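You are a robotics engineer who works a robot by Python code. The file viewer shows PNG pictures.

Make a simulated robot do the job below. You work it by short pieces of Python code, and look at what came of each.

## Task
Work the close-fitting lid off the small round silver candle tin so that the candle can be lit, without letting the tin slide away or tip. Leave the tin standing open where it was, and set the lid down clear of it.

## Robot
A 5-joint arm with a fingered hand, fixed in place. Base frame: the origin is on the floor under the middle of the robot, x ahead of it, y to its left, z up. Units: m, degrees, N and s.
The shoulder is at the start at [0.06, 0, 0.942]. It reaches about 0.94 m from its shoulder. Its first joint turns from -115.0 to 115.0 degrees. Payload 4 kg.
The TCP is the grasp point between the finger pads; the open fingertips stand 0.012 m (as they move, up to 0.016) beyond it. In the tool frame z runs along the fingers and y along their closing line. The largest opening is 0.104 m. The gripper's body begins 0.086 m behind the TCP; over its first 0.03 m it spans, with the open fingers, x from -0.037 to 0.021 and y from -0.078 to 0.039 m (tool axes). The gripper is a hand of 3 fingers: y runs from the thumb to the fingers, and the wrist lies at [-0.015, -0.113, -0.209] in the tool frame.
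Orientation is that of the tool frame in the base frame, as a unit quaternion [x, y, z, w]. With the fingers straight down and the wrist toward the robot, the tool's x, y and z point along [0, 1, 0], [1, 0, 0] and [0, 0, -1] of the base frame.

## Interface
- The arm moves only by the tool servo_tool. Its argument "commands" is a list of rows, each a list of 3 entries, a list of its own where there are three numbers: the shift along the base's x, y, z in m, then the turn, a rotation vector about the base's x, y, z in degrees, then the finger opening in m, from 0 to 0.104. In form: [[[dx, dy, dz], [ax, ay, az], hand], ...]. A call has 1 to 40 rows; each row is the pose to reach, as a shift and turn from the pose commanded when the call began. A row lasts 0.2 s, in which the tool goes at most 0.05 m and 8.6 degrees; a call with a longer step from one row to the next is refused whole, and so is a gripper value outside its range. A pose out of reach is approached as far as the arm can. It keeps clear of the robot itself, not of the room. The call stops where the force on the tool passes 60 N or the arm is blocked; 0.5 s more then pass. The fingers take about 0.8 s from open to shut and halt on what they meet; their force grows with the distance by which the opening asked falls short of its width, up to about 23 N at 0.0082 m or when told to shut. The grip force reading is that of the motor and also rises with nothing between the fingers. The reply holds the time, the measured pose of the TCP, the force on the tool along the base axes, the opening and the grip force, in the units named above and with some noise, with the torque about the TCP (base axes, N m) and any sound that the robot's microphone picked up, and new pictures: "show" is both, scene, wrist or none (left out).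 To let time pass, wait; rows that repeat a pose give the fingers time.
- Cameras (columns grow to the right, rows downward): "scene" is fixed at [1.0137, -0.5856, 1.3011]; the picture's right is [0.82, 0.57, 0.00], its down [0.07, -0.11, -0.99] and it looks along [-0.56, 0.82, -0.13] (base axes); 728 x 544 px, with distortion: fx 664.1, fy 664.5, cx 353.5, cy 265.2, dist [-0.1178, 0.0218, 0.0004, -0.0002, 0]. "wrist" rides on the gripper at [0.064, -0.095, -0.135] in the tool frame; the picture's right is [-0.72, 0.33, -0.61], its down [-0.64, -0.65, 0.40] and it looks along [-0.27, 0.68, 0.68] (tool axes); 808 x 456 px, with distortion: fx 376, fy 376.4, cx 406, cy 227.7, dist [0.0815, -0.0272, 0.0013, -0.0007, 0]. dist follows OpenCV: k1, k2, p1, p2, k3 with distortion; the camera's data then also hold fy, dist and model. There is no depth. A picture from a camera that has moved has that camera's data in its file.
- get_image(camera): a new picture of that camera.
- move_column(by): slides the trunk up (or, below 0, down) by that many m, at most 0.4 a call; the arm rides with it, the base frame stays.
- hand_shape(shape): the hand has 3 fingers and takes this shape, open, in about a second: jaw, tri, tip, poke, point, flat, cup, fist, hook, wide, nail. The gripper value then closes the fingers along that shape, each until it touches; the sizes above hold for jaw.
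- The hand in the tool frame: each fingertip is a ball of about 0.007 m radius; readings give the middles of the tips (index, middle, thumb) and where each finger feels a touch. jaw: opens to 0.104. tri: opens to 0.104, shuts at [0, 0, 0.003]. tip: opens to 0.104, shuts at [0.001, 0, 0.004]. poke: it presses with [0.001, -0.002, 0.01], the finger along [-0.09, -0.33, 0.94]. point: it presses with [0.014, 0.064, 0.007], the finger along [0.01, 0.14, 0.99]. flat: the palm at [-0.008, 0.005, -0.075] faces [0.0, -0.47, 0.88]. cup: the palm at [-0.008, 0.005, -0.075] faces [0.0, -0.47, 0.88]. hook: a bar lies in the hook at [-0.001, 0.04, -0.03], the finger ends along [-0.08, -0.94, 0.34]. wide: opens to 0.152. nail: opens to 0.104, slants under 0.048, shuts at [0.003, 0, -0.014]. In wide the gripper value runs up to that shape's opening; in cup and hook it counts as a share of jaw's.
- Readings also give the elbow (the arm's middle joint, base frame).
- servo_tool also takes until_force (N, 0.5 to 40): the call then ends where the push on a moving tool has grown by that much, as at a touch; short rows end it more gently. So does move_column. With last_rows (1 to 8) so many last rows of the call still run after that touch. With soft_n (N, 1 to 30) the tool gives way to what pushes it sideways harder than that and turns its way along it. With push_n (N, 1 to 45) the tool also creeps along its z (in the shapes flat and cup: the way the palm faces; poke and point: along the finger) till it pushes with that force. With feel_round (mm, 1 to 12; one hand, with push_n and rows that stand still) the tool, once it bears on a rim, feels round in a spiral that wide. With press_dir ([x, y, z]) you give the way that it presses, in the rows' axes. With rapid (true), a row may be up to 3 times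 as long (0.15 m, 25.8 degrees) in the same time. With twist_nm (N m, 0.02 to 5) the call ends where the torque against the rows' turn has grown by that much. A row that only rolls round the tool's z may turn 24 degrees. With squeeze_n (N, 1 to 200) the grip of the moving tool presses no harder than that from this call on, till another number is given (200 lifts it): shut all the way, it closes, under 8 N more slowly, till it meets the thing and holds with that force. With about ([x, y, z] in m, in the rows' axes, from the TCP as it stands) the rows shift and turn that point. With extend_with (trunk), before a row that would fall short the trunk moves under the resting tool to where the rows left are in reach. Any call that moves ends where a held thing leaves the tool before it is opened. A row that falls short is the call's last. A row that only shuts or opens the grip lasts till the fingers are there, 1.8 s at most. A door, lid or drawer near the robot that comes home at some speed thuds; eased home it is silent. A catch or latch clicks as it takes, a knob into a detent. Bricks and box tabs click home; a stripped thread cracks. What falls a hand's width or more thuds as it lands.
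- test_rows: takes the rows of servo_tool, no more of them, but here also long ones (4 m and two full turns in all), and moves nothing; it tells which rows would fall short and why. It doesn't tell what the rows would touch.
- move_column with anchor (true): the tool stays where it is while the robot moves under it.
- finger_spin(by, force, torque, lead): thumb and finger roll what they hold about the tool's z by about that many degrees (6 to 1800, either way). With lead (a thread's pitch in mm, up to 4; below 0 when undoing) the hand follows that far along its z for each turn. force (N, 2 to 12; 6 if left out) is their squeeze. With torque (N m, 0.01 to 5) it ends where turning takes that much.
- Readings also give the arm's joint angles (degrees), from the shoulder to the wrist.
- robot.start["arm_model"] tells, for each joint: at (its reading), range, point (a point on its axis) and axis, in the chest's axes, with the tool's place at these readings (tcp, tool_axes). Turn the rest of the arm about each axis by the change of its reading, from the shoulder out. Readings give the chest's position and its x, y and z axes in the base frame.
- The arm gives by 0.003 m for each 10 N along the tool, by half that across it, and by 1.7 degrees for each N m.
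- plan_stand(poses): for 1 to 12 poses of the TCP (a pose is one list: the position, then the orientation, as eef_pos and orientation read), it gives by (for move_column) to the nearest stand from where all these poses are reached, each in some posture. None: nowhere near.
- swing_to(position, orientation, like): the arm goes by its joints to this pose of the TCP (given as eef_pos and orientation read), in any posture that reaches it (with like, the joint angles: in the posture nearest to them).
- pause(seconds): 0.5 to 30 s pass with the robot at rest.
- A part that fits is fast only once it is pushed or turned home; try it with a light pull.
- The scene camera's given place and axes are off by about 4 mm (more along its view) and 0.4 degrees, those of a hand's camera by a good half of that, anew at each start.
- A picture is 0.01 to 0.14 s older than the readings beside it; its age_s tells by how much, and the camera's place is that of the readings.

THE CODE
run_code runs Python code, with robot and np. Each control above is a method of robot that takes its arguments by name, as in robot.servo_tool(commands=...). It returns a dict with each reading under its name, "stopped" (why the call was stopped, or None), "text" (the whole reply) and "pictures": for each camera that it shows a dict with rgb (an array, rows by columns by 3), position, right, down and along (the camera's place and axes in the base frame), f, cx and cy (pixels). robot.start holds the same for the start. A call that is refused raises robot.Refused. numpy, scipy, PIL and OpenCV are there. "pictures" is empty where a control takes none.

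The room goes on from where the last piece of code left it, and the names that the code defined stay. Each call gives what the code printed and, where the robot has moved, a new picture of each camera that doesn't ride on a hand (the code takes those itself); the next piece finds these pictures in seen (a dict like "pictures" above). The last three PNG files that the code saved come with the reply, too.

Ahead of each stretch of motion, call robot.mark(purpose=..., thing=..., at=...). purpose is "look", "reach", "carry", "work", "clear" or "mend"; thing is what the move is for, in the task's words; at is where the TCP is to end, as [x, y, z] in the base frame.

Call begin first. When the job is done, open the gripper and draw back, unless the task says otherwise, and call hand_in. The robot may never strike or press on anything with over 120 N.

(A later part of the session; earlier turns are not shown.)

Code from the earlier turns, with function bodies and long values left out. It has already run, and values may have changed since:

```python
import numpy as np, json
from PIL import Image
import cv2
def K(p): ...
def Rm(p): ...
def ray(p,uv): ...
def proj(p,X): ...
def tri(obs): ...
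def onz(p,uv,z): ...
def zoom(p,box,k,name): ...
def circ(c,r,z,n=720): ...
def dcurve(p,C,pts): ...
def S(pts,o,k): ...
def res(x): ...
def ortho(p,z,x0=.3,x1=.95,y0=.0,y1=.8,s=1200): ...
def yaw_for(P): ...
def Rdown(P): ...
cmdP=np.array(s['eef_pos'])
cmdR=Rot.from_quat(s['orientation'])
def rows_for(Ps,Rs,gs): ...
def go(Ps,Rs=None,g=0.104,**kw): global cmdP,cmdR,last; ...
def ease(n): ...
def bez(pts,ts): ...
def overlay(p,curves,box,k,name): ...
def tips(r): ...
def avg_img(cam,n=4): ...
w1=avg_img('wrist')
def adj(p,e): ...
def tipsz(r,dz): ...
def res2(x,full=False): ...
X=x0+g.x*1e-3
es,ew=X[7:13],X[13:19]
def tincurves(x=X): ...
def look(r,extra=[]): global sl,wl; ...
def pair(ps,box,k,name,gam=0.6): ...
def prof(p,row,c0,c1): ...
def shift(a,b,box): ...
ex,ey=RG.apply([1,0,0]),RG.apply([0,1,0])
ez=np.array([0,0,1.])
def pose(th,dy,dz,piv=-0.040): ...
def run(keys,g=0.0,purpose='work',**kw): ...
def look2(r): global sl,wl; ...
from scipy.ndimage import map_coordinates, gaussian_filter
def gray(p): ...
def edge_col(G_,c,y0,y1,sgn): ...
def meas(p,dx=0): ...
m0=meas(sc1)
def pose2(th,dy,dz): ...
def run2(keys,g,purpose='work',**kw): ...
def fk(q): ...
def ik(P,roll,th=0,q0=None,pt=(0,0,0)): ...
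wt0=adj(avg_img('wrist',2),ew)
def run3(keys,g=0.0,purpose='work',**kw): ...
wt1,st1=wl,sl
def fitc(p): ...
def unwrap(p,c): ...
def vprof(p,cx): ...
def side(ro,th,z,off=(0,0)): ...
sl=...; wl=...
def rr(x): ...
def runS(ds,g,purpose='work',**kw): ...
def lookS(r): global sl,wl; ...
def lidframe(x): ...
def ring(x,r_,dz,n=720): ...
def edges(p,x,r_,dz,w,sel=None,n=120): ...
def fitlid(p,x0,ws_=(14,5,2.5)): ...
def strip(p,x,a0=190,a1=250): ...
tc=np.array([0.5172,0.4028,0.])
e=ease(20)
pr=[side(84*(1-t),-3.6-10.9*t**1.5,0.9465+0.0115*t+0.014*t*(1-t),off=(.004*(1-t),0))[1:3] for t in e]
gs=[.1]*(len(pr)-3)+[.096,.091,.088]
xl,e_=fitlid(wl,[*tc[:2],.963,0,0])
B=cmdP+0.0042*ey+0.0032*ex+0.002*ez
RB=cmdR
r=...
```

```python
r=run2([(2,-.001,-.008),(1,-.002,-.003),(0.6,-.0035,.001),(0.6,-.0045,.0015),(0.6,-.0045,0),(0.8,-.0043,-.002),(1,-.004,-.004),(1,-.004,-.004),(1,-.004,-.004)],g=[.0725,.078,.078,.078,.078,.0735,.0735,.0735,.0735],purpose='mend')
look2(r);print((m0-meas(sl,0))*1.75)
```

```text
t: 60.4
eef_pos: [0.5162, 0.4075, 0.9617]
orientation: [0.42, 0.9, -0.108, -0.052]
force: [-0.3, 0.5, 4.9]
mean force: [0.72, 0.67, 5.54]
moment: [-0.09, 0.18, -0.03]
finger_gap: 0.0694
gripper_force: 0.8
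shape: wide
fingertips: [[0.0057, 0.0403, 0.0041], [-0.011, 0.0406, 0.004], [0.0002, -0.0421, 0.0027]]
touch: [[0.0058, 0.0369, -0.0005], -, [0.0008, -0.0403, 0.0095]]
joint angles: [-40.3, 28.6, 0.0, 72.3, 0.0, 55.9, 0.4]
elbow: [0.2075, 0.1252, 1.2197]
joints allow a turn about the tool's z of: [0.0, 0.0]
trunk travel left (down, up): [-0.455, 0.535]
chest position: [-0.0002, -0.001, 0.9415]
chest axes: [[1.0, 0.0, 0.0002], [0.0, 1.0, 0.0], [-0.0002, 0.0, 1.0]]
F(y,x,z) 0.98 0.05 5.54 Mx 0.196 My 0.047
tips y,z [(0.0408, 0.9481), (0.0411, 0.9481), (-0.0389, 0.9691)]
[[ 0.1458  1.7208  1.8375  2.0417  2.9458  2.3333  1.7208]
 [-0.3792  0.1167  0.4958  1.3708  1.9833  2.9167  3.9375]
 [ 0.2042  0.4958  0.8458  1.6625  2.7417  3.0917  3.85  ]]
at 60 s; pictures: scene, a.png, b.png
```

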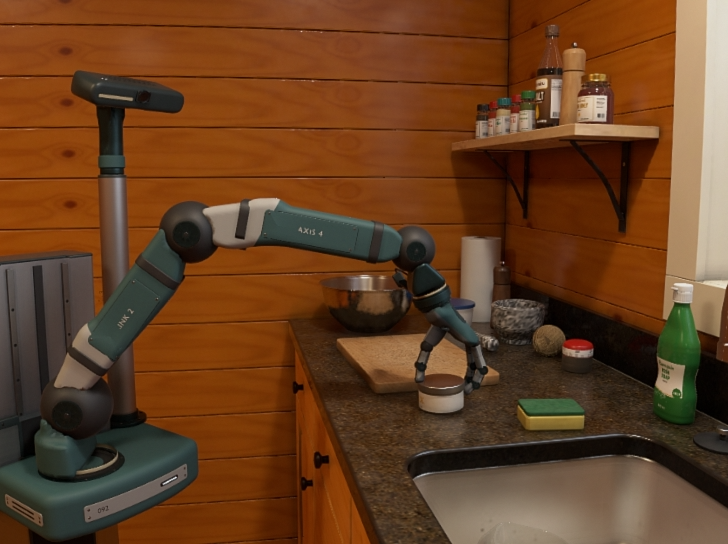

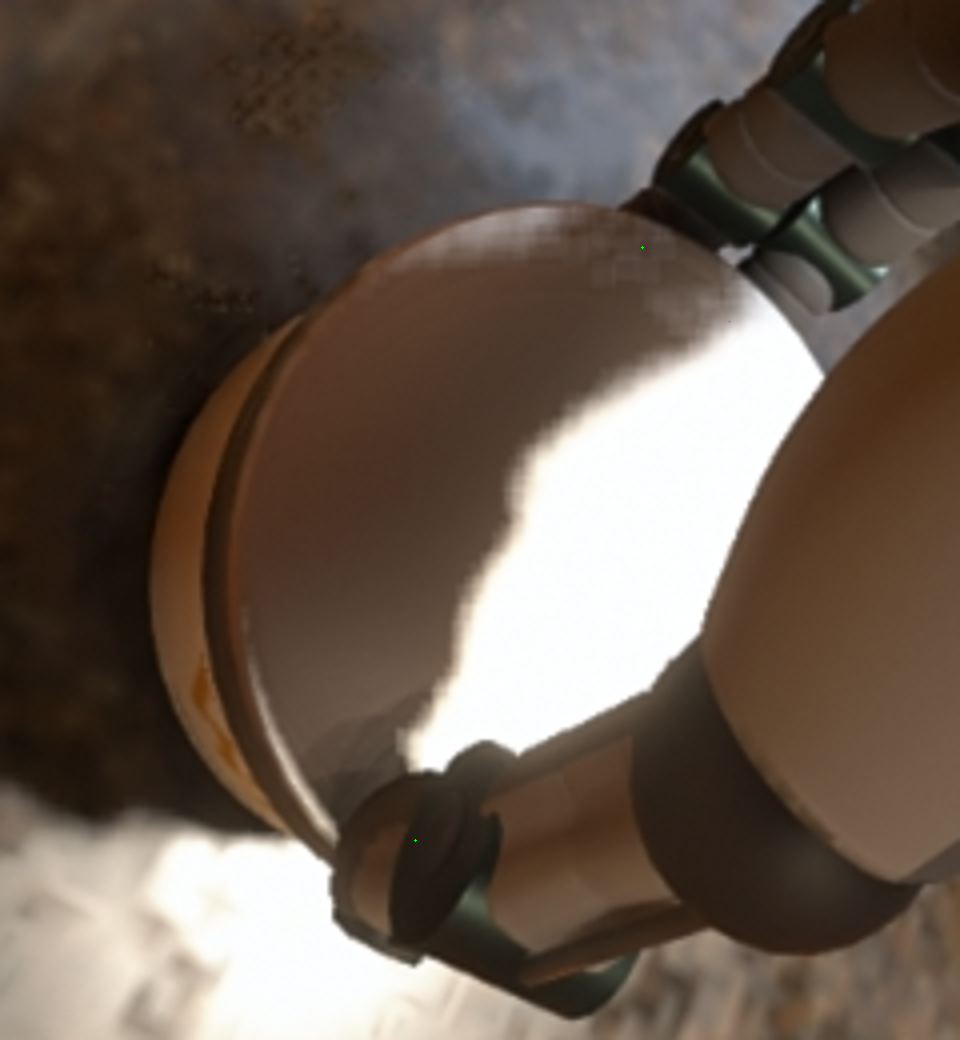

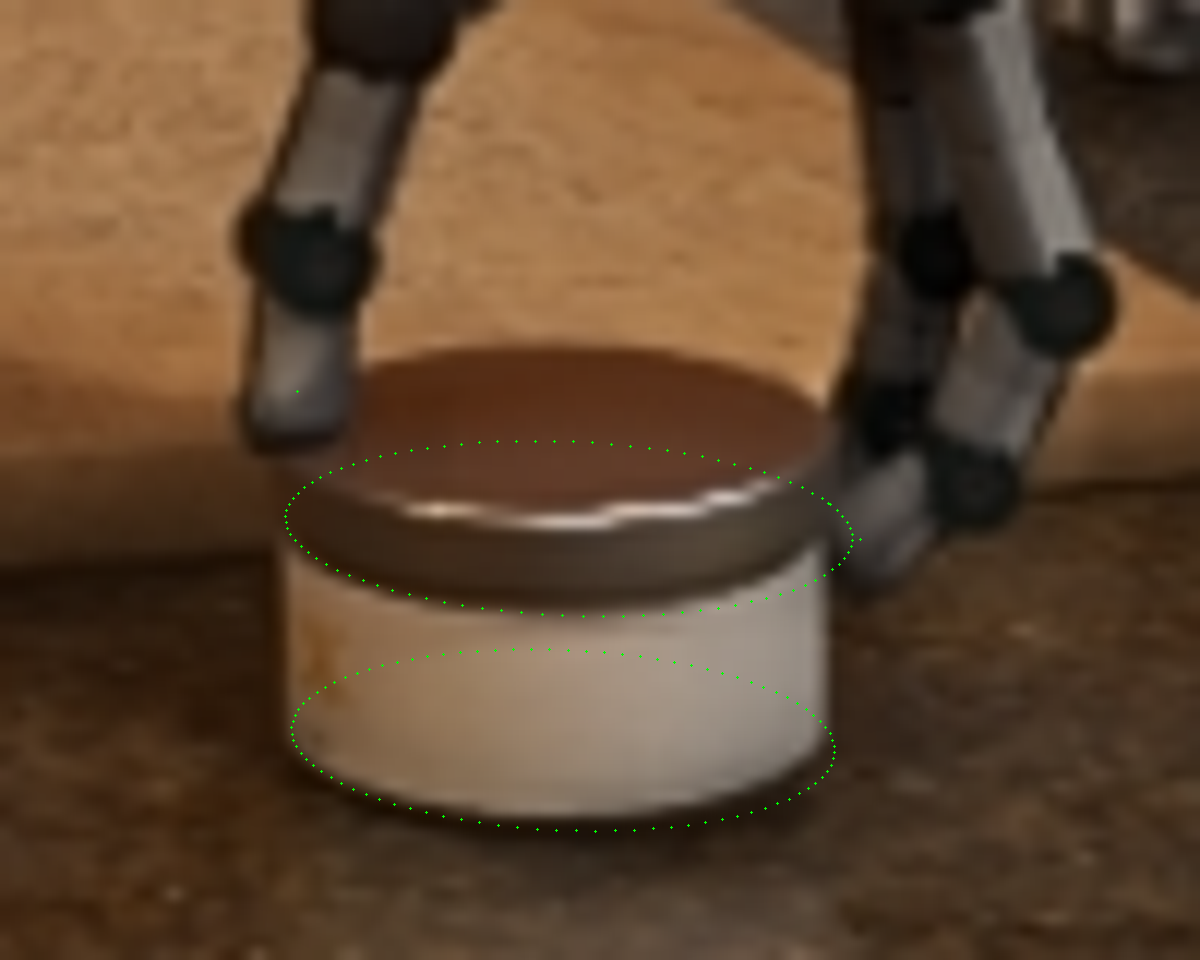

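```python
tc=np.array([X[0]-0.0031,X[1]+0.0033,0.])
def top(ro,th,z,dy=0,dx=0):
    return ik(tc+dy*ey+dx*ex+[0,0,z],ro,th,q0=np.array([-40,20,90,33.]),pt=(-0.0012,0,0.0036))[1:3]
def runT(keys,g,purpose='work',**kw):
    pr=[top(*k) for k in keys]
    robot.mark(purpose=purpose,thing='lid of the candle tin',at=pr[-1][0].tolist())
    r=go([a for a,b in pr],[b for a,b in pr],g=g,**kw)
    print('tips y,x,z',[(round(float((t-tc)@ey),4),round(float((t-tc)@ex),4),round(float(t[2]),4)) for t in tips(r)]); return r
r=runT([(0,-13.5,.961,.001),(0,-13.5,.962,.002),(0,-9,.968,.001),(0,-3,.9745),(0,.7,.976),(0,.7,.976),(0,.7,.976),(0,.7,.976)],[.092,.092,.092,.092,.092,.0705,.0705,.0705],purpose='mend')
look2(r);print((m0-meas(sl,-.7))*1.75)
```

```text
t: 63.3
eef_pos: [0.5127, 0.4079, 0.9783]
orientation: [0.418, 0.909, 0.004, 0.003]
force: [0.1, 0.7, -0.4]
mean force: [0.25, -0.15, 0.02]
moment: [0.03, 0.04, 0.02]
finger_gap: 0.0721
gripper_force: 0.1
shape: wide
fingertips: [[0.0064, 0.0417, 0.0042], [-0.0109, 0.0431, 0.0043], [-0.0005, -0.0431, 0.0028]]
joint angles: [-40.5, 18.5, 0.0, 88.0, 0.0, 36.1, -0.1]
elbow: [0.1698, 0.0934, 1.2539]
joints allow a turn about the tool's z of: [0.0, 0.0]
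trunk travel left (down, up): [-0.455, 0.535]
chest position: [-0.0, -0.0008, 0.9415]
chest axes: [[1.0, 0.0, 0.0], [0.0, 1.0, -0.0002], [0.0, 0.0002, 1.0]]
tips y,x,z [(0.0421, 0.009, 0.9745), (0.0437, -0.0083, 0.9744), (-0.0426, 0.0013, 0.9751)]
[[0.7875 0.9333 0.2917 0.8167 1.1667 0.7    0.4667]
 [0.6417 0.7875 0.4667 0.4958 0.8458 0.5542 0.7   ]
 [0.7583 0.7292 0.4375 0.6125 1.1958 0.9333 1.05  ]]
at 63 s; pictures: scene, a.png, b.png
```

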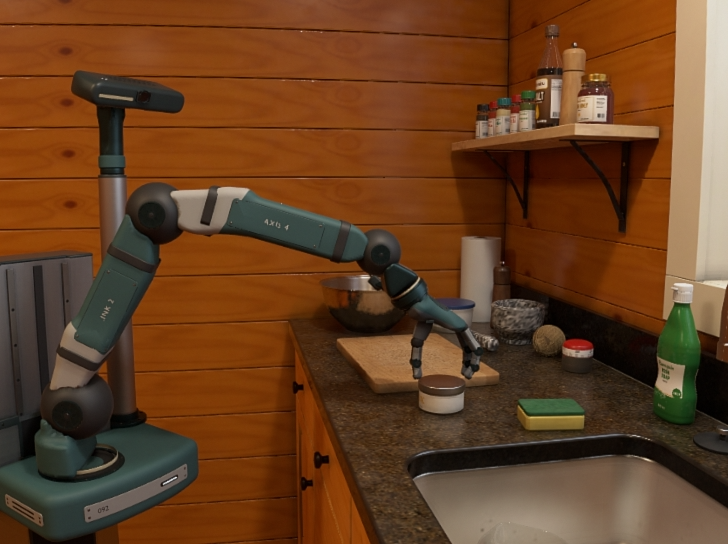

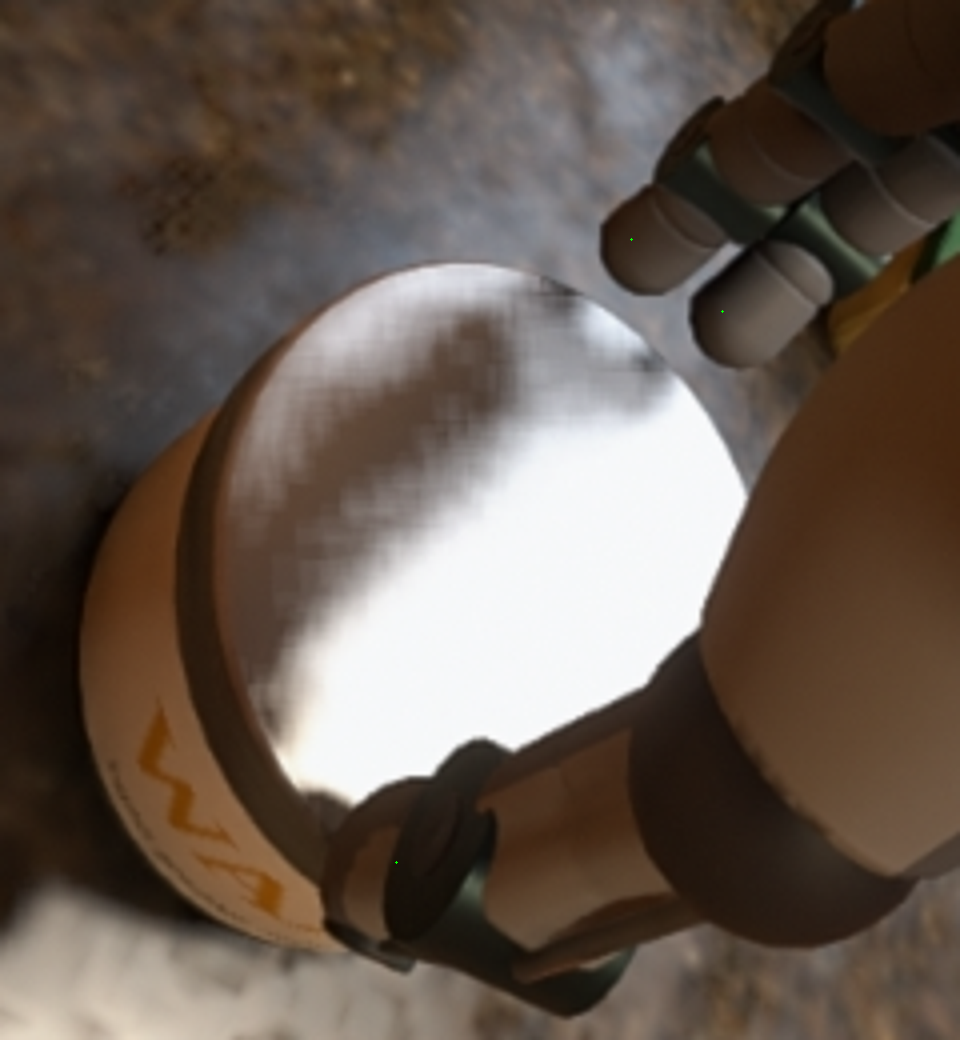

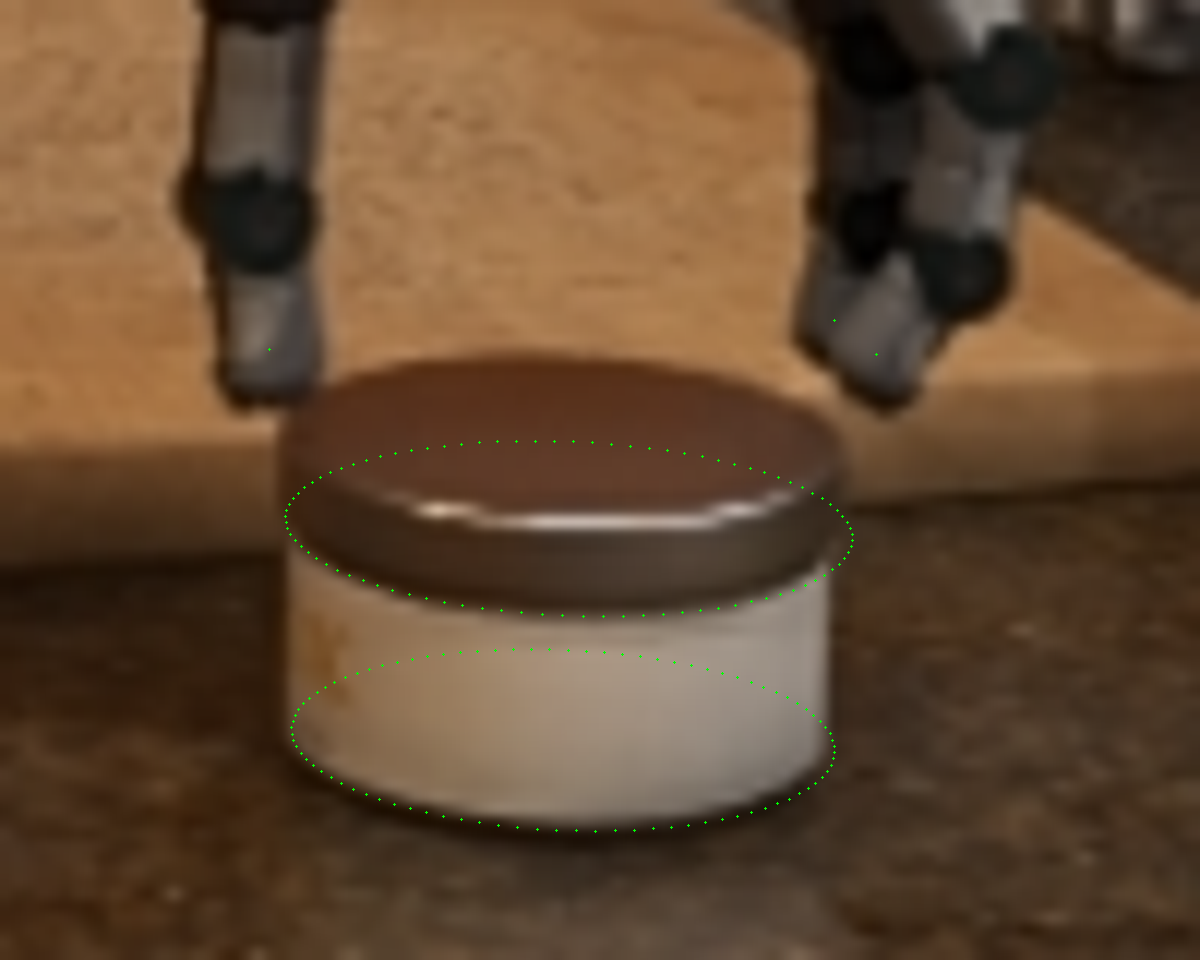

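```python
wq0,sq0=wl,sl
D=(-.0006,-.0023)
r=runT([(0,.7,z,*D) for z in (.972,.968,.964,.961,.959,.959,.959)],[.0705,.0705,.0705,.067,.067,.067,.067])
wq1=adj(avg_img('wrist',2),ew);sq1=adj(avg_img('scene',4),es)
if r['mean force'][2]>14:
    r=runT([(ro,.7,.959,*D) for ro in (-2,-5,-9,-13,-16,-18,-18,-18)],.067)
look2(r);pair([sq0,sq1,sl],(410,365,475,420),8,'c.png',0.7)
```

```text
t: 64.8
eef_pos: [0.513, 0.4049, 0.9703]
orientation: [0.422, 0.907, 0.007, 0.002]
force: [-0.2, 2.2, 18.2]
mean force: [-0.51, 1.41, 16.56]
moment: [-0.17, 0.21, 0.01]
finger_gap: 0.0674
gripper_force: 4.8
shape: wide
fingertips: [[0.0061, 0.041, 0.0043], [-0.0107, 0.0416, 0.0044], [-0.0005, -0.0431, 0.0028]]
touch: [[0.0061, 0.0397, 0.008], [-0.0105, 0.0389, 0.0081], [-0.0003, -0.0407, 0.0061]]
joint angles: [-40.2, 18.6, 0.0, 89.2, 0.0, 34.4, 0.2]
elbow: [0.1705, 0.0911, 1.2532]
joints allow a turn about the tool's z of: [0.0, 0.0]
trunk travel left (down, up): [-0.455, 0.535]
chest position: [-0.0017, 0.0003, 0.9425]
chest axes: [[1.0, 0.0001, 0.0011], [-0.0001, 1.0, 0.0005], [-0.0011, -0.0005, 1.0]]
tips y,x,z [(0.0398, 0.0059, 0.9666), (0.0404, -0.0109, 0.9665), (-0.0443, -0.0008, 0.9669)]
t: 66.8
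eef_pos: [0.5147, 0.4044, 0.9695]
orientation: [0.299, 0.949, -0.016, 0.098]
force: [-2.5, -0.9, 15.6]
mean force: [-2.13, 0.18, 16.72]
moment: [0.15, -0.07, -0.09]
finger_gap: 0.0675
gripper_force: 4.9
shape: wide
fingertips: [[0.0051, 0.0416, 0.0035], [-0.011, 0.0398, 0.0042], [0.0027, -0.045, 0.0023]]
touch: [[0.0047, 0.0399, 0.0076], [-0.0092, 0.0387, 0.0115], [0.002, -0.04, 0.005]]
joint angles: [-41.3, 17.8, 0.0, 90.9, 0.0, 31.4, -17.5]
elbow: [0.1648, 0.0932, 1.2535]
joints allow a turn about the tool's z of: [0.0, 0.0]
trunk travel left (down, up): [-0.455, 0.535]
chest position: [-0.0018, 0.0001, 0.9424]
chest axes: [[1.0, -0.0002, 0.0012], [0.0002, 1.0, 0.0008], [-0.0012, -0.0008, 1.0]]
tips y,x,z [(0.0389, 0.0133, 0.9662), (0.0412, -0.0025, 0.9687), (-0.0442, -0.0113, 0.9654)]
at 67 s; pictures: scene, a.png, b.png, c.png
```

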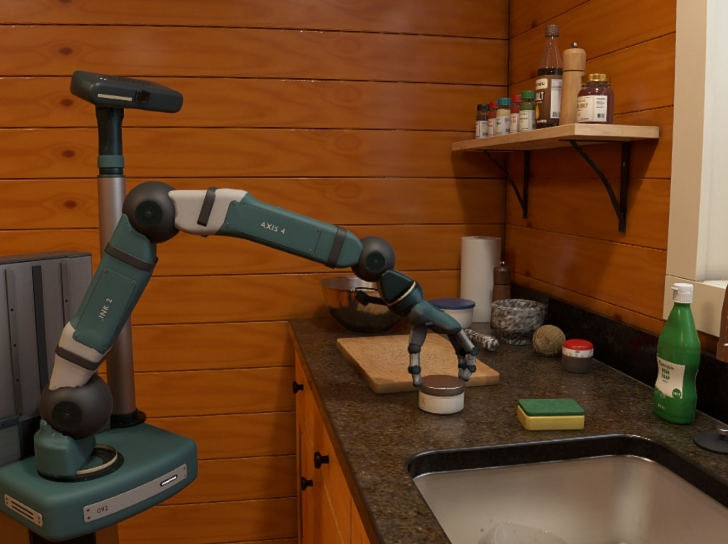

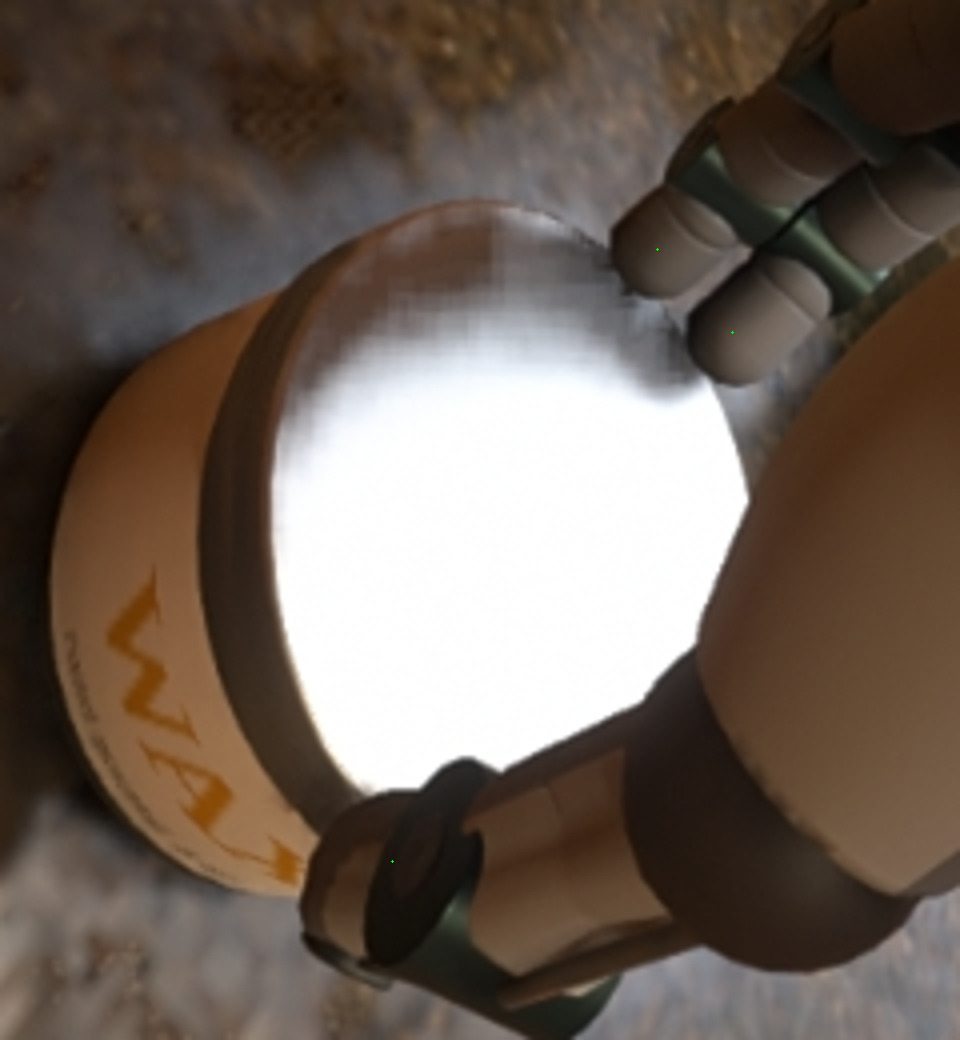

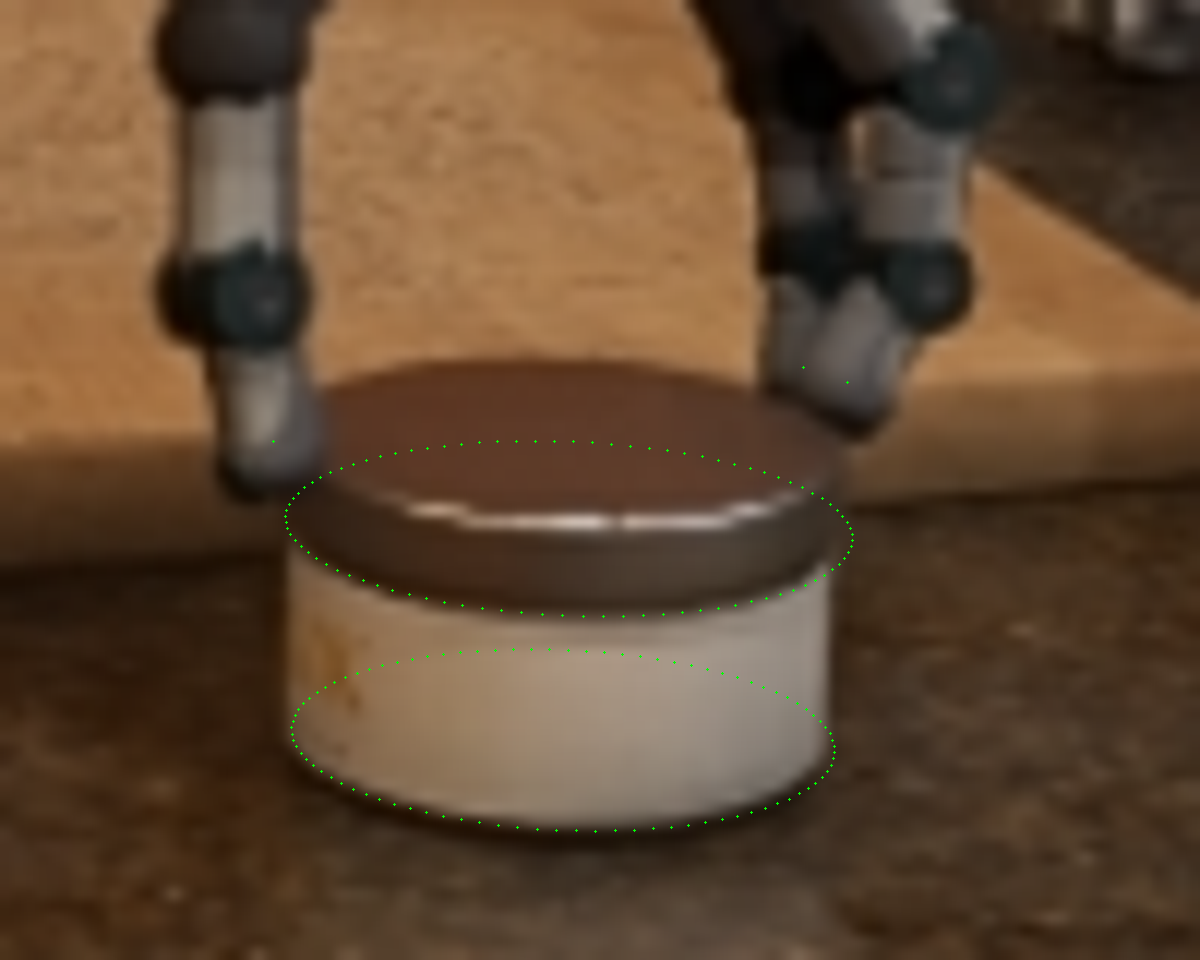

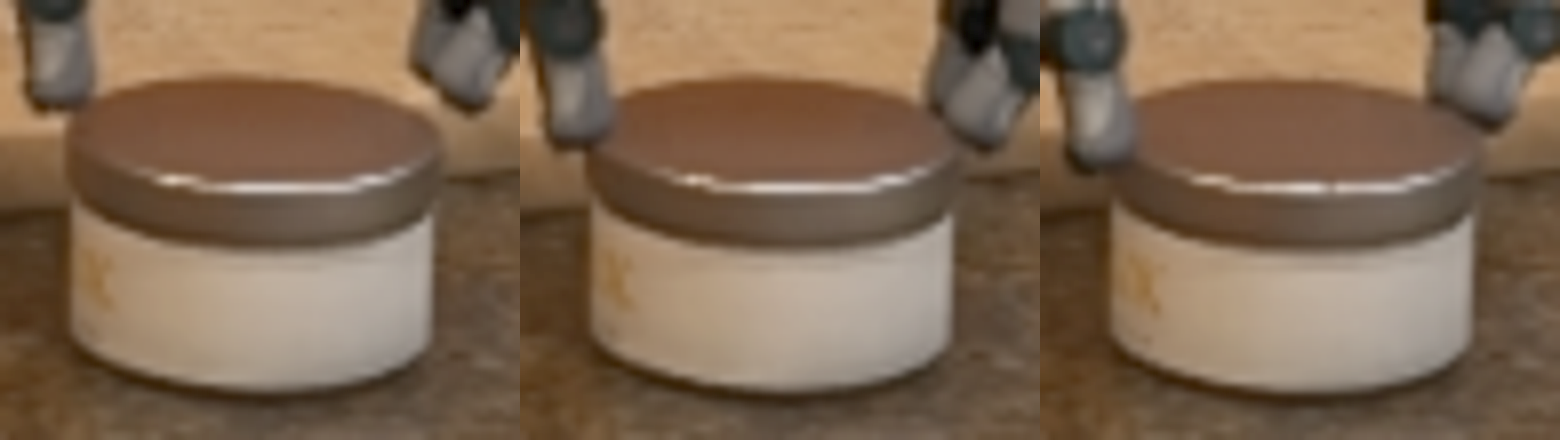

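```python
wq2,sq2=wl,sl
def fitc2(p,c0):
    # flat tin: fit x,y,z from the skirt's lower edge, the label's lower edge and the top outline
    G_=gaussian_filter(np.log(p['rgb'].astype(float).mean(2)+8),0.7)
    cam=p['position']; a0=np.arctan2(cam[1]-c0[1],cam[0]-c0[0])
    def sc(c):
        t=0
        for R,z,sg_,rng in ((.0403,.9512,1,(-45,25)),(.0388,.9205,-1,(-45,25)),(.0400,.9625,-1,(-175,-110))):
            a=a0+np.radians(np.arange(*rng,2))
            f_=lambda rr: map_coordinates(G_,proj(p,np.c_[c[0]+rr*np.cos(a),c[1]+rr*np.sin(a),np.full(len(a),z+c[2])])[:,::-1].T,order=1)
            t+=sg_*np.mean(f_(R+.0004)-f_(R-.0004))
        return -t
    best=min(((sc((c0[0]+i*.0005,c0[1]+j*.0005,k*.001)),i,j,k) for i in range(-9,10) for j in range(-9,10) for k in range(-3,4)))
    return np.array([c0[0]+best[1]*.0005,c0[1]+best[2]*.0005,best[3]*.001]),best[0]
def unwrap2(p,c):
    a=np.radians(np.arange(140,240,0.1));z=np.arange(.966,.916,-.00025)+c[2]
    A,Z=np.meshgrid(a,z);uv=proj(p,np.c_[c[0]+X[6]*np.cos(A.ravel()),c[1]+X[6]*np.sin(A.ravel()),Z.ravel()]).reshape(*A.shape,2).astype(np.float32)
    return (255*(cv2.remap(p['rgb'],uv[...,0],uv[...,1],cv2.INTER_CUBIC)/255.)**.6).astype(np.uint8)
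ims=[]
for p in (adj(w1,ew),wt0,wt1,wq0,wq1,wq2):
    c,v=fitc2(p,(.516,.404));print(c,v);ims.append(unwrap2(p,c))
Image.fromarray(np.vstack(ims)).save('a.png')
```

```text
[0.5155 0.402  0.002 ] -1.3050442783277123
[0.5175 0.406  0.003 ] -1.3090973786814355
[0.5165 0.4035 0.002 ] -1.4448630410681265
[0.514 0.403 0.003] -1.218605307316868
[0.514  0.4025 0.003 ] -1.2933980443844686
[0.512  0.4025 0.003 ] -1.2293937826545398
at 67 s; pictures: a.png
```

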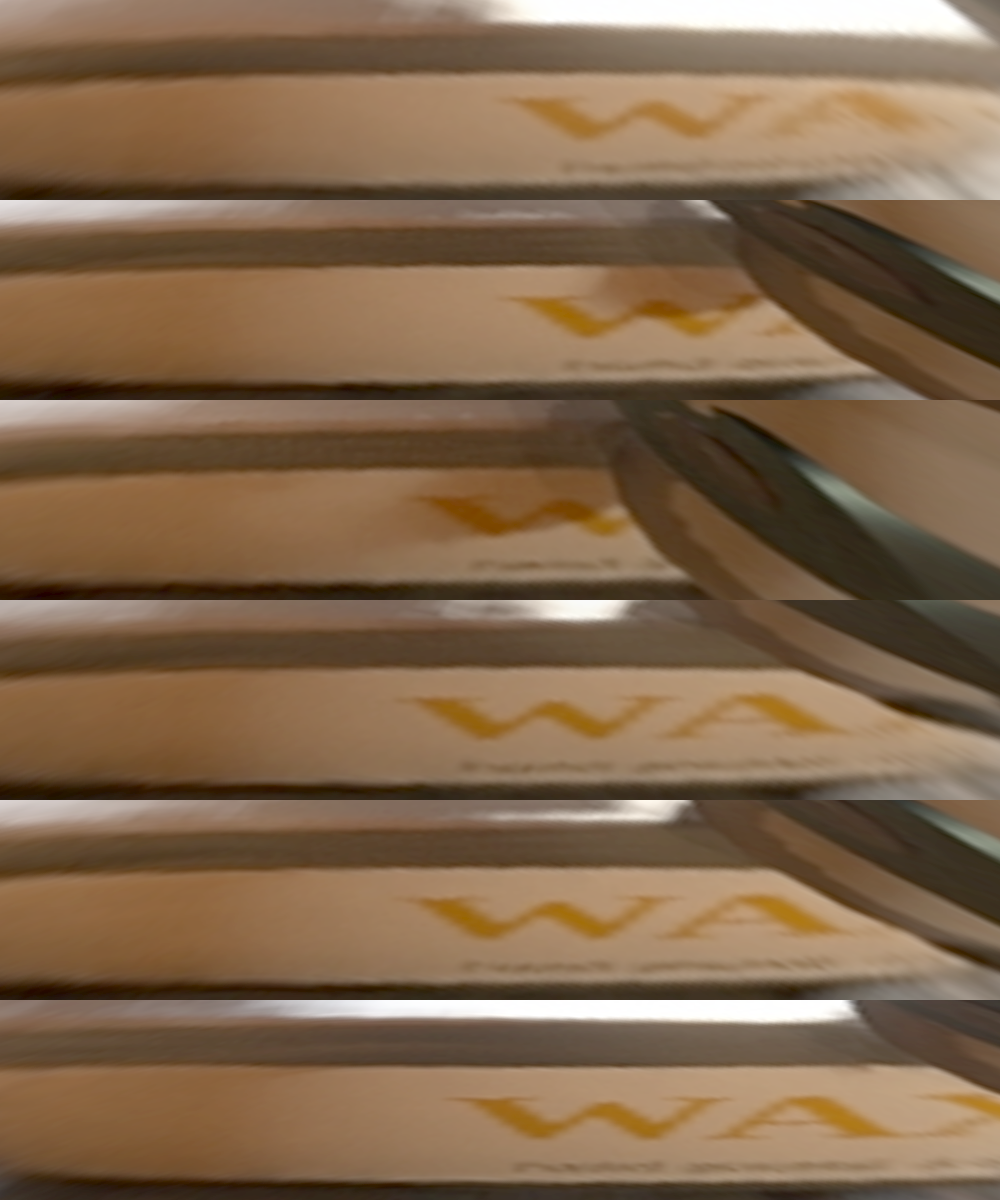

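```python
tc=np.array([0.5137,0.4030,0.])
r=runT([(-18,.7,.966,0,0),(-17,.7,.973,0,0),(-10,.7,.976,0,0),(-1,.7,.976,0,0),(6,.7,.976,0,0),(8,.7,.975,0,0),(8,.7,.974,0,0)],[.067,.067,.082,.082,.082,.0735,.0735],purpose='mend')
look2(r);print(fitc2(wl,(.516,.404)),(m0-meas(sl,-.7)).mean(1)*1.75)
```

```text
Traceback (most recent call last):
  File "code44", line 2, in <module>
    r=runT([(-18,.7,.966,0,0),(-17,.7,.973,0,0),(-10,.7,.976,0,0),(-1,.7,.976,0,0),(6,.7,.976,0,0),(8,.7,.975,0,0),(8,.7,.974,0,0)],[.067,.067,.082,.082,.082,.0735,.0735],purpose='mend')
  File "code41", line 7, in runT
    r=go([a for a,b in pr],[b for a,b in pr],g=g,**kw)
  File "code4", line 12, in go
    r=robot.servo_tool(commands=rows_for(Ps,Rs,gs),**kw); last=r
Refused: row 4 steps farther than a row can; nothing moved
at 67 s; pictures: scene
```

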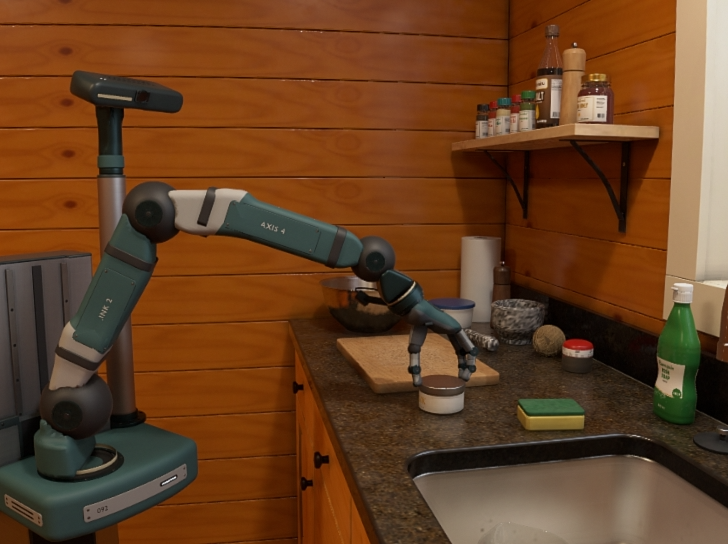

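```python
r=runT([(-18,.7,.966,0,0),(-17,.7,.973,0,0),(-11,.7,.976,0,0),(-4,.7,.976,0,0),(3,.7,.976,0,0),(8,.7,.975,0,0),(8,.7,.974,0,0)],[.067,.067,.082,.082,.082,.0735,.0735],purpose='mend')
look2(r);print(fitc2(wl,(.516,.404)),(m0-meas(sl,-.7)).mean(1)*1.75)
```

```text
t: 68.7
eef_pos: [0.5131, 0.4037, 0.9756]
orientation: [0.473, 0.88, 0.025, -0.035]
force: [0.5, -0.5, -0.5]
moment: [-0.03, -0.02, 0.01]
finger_gap: 0.0711
gripper_force: 0.0
shape: wide
fingertips: [[0.0065, 0.0433, 0.0042], [-0.0105, 0.0429, 0.0037], [0.0003, -0.0422, 0.0033]]
joint angles: [-39.8, 17.7, 0.0, 89.9, 0.0, 34.5, 8.0]
elbow: [0.1651, 0.0885, 1.254]
joints allow a turn about the tool's z of: [0.0, 0.0]
trunk travel left (down, up): [-0.455, 0.535]
chest position: [-0.0003, 0.0003, 0.9408]
chest axes: [[1.0, 0.0, -0.0001], [0.0, 1.0, -0.0002], [0.0001, 0.0002, 1.0]]
tips y,x,z [(0.0438, 0.0027, 0.9724), (0.0415, -0.0141, 0.9715), (-0.0418, 0.0063, 0.9719)]
(array([0.515 , 0.4025, 0.003 ]), np.float64(-1.266741285361269)) [0.3667 0.3458 0.4458]
at 69 s; pictures: scene, a.png, b.png
```

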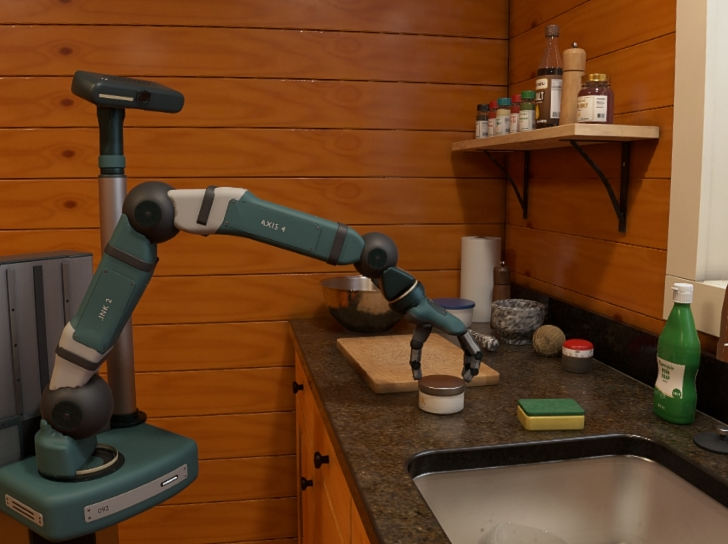

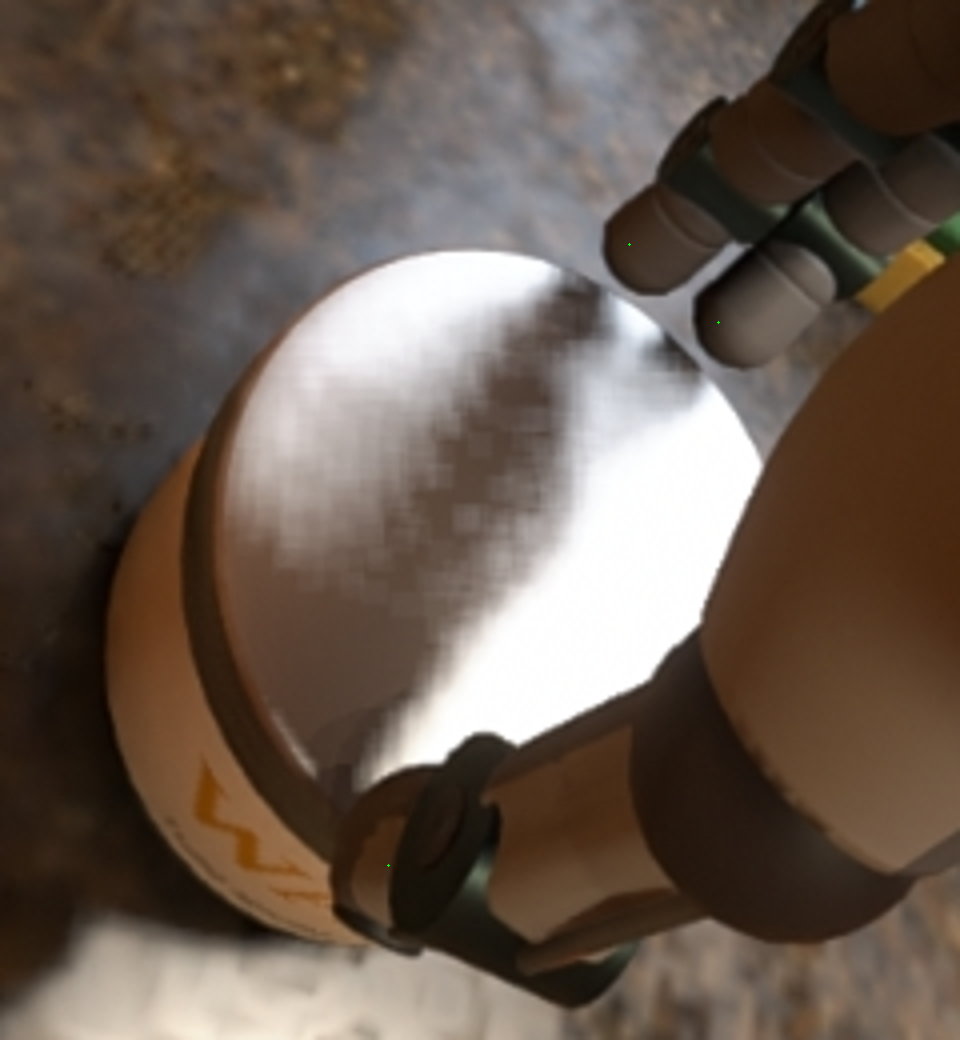

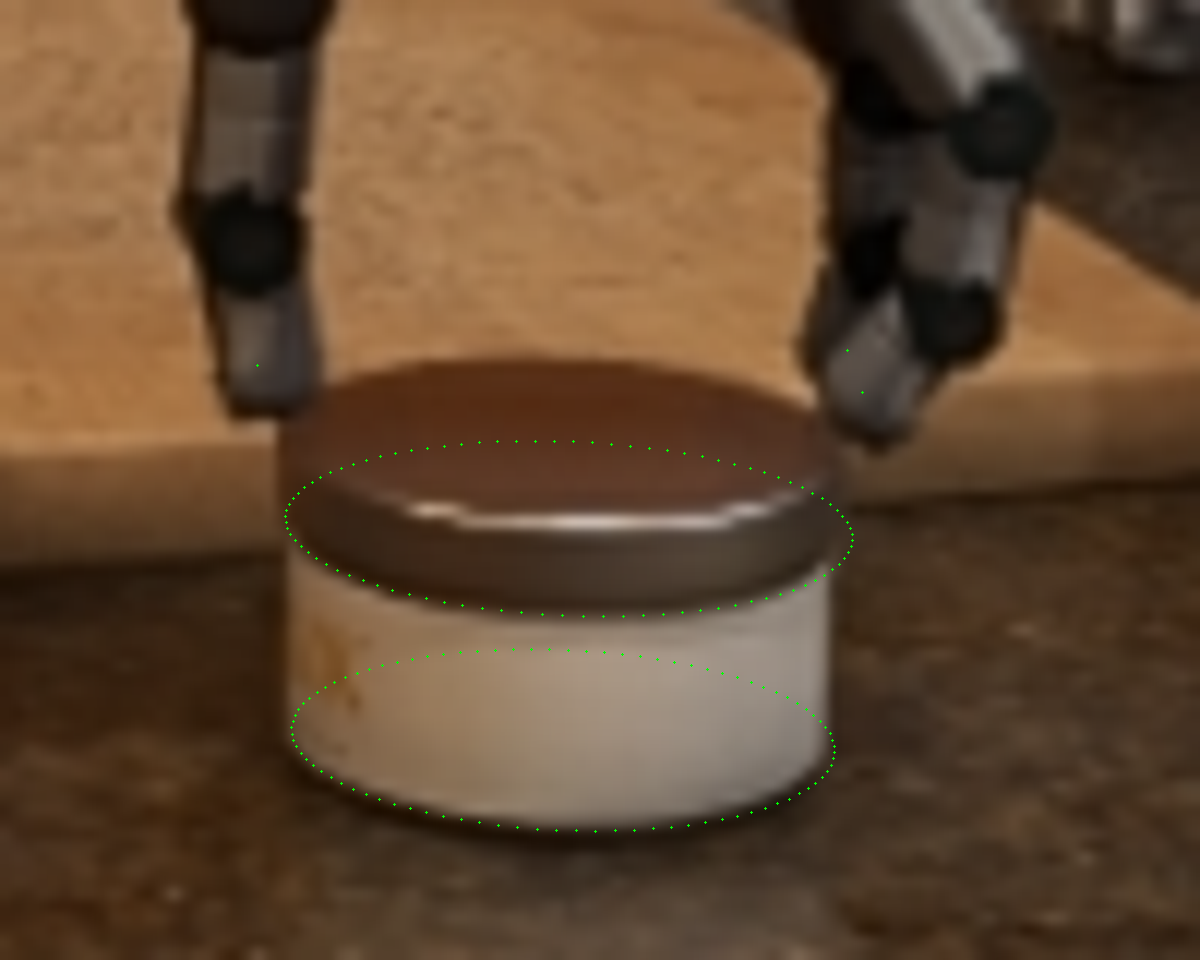

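```python
r=runT([(8,.7,z,dy,-.0007) for z,dy in ((.970,.0008),(.966,.0012),(.962,.0018),(.959,.0026),(.956,.0032),(.955,.0034),(.955,.0034))],[.0735,.0735,.0735,.0735,.067,.063,.063])
wq3=adj(avg_img('wrist',2),ew);sq3=adj(avg_img('scene',4),es)
r=runT([(ro,.7,.955,.0034,-.0007) for ro in (5,1,-3,-3,-3)],.063)
wq4=adj(avg_img('wrist',2),ew)
r=runT([(ro,.7,.955,.0034,-.0007) for ro in (-6,-10,-14,-14,-14)],.063)
look2(r);ims=[]
for p in (wq3,wq4,wl):
    c,v=fitc2(p,(.516,.404));print(c,v);ims.append(unwrap2(p,c))
Image.fromarray(np.vstack(ims)).save('c.png')
```

```text
t: 70.6
eef_pos: [0.5148, 0.404, 0.9635]
orientation: [0.473, 0.88, 0.026, -0.035]
force: [-0.8, -4.0, 7.9]
moment: [-0.07, 0.08, 0.02]
finger_gap: 0.0767
gripper_force: 13.9
shape: wide
fingertips: [[0.0058, 0.0446, 0.0044], [-0.0108, 0.0441, 0.0048], [-0.0011, -0.0478, 0.0033]]
touch: [[0.0046, 0.0386, 0.0035], [-0.0101, 0.0382, 0.0038], [-0.0002, -0.0425, 0.0033]]
joint angles: [-39.8, 18.7, 0.0, 90.9, 0.0, 32.5, 7.9]
elbow: [0.17, 0.0926, 1.2545]
joints allow a turn about the tool's z of: [0.0, 0.0]
trunk travel left (down, up): [-0.455, 0.535]
chest position: [-0.0013, -0.0001, 0.9423]
chest axes: [[1.0, -0.0002, 0.0006], [0.0002, 1.0, 0.0007], [-0.0006, -0.0007, 1.0]]
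tips y,x,z [(0.0465, 0.001, 0.9602), (0.0442, -0.0153, 0.9583), (-0.046, 0.0047, 0.9595)]
t: 71.9
eef_pos: [0.5156, 0.4058, 0.9612]
orientation: [0.403, 0.915, -0.001, 0.015]
force: [-0.1, 0.6, 7.3]
mean force: [-0.46, -0.03, 7.25]
moment: [-0.03, 0.08, -0.11]
finger_gap: 0.0724
gripper_force: 22.9
shape: wide
fingertips: [[0.0058, 0.0446, 0.0044], [-0.0108, 0.0441, 0.0048], [0.0012, -0.0462, 0.0031]]
touch: [[0.0052, 0.0407, 0.0041], [-0.0099, 0.0392, 0.0037], [0.0021, -0.041, 0.0033]]
joint angles: [-40.4, 19.3, 0.0, 89.8, 0.0, 33.2, -2.7]
elbow: [0.1763, 0.0954, 1.2499]
joints allow a turn about the tool's z of: [0.0, 0.0]
trunk travel left (down, up): [-0.455, 0.535]
chest position: [-0.0012, 0.0003, 0.9423]
chest axes: [[1.0, 0.0001, 0.0005], [-0.0001, 1.0, 0.0002], [-0.0005, -0.0002, 1.0]]
tips y,x,z [(0.0476, 0.0085, 0.9571), (0.0478, -0.0081, 0.9572), (-0.0429, 0.0001, 0.9576)]
t: 73.0
eef_pos: [0.5152, 0.406, 0.961]
orientation: [0.325, 0.943, -0.019, 0.072]
force: [0.3, 0.4, 6.5]
mean force: [-0.16, 1.15, 6.37]
moment: [0.03, 0.06, -0.07]
finger_gap: 0.0724
gripper_force: 23.1
shape: wide
fingertips: [[0.006, 0.0454, 0.0039], [-0.0108, 0.0441, 0.0048], [-0.0004, -0.0448, 0.0024]]
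touch: [[0.0054, 0.041, 0.0033], [-0.01, 0.0402, 0.0043], [0.0005, -0.0407, 0.0026]]
joint angles: [-41.1, 19.0, 0.0, 90.2, 0.0, 32.2, -13.7]
elbow: [0.1707, 0.0978, 1.2494]
joints allow a turn about the tool's z of: [0.0, 0.0]
trunk travel left (down, up): [-0.455, 0.535]
chest position: [-0.0011, 0.0004, 0.9423]
chest axes: [[1.0, 0.0, 0.0004], [0.0, 1.0, 0.0001], [-0.0004, -0.0001, 1.0]]
tips y,x,z [(0.0464, 0.016, 0.9568), (0.0486, -0.0007, 0.9583), (-0.0406, -0.0087, 0.9582)]
[0.5145 0.403  0.003 ] -1.3423740634501322
[0.514  0.4045 0.002 ] -1.271694079143919
[0.5155 0.404  0.003 ] -1.3682821630615292
at 73 s; pictures: scene, a.png, b.png, c.png
```

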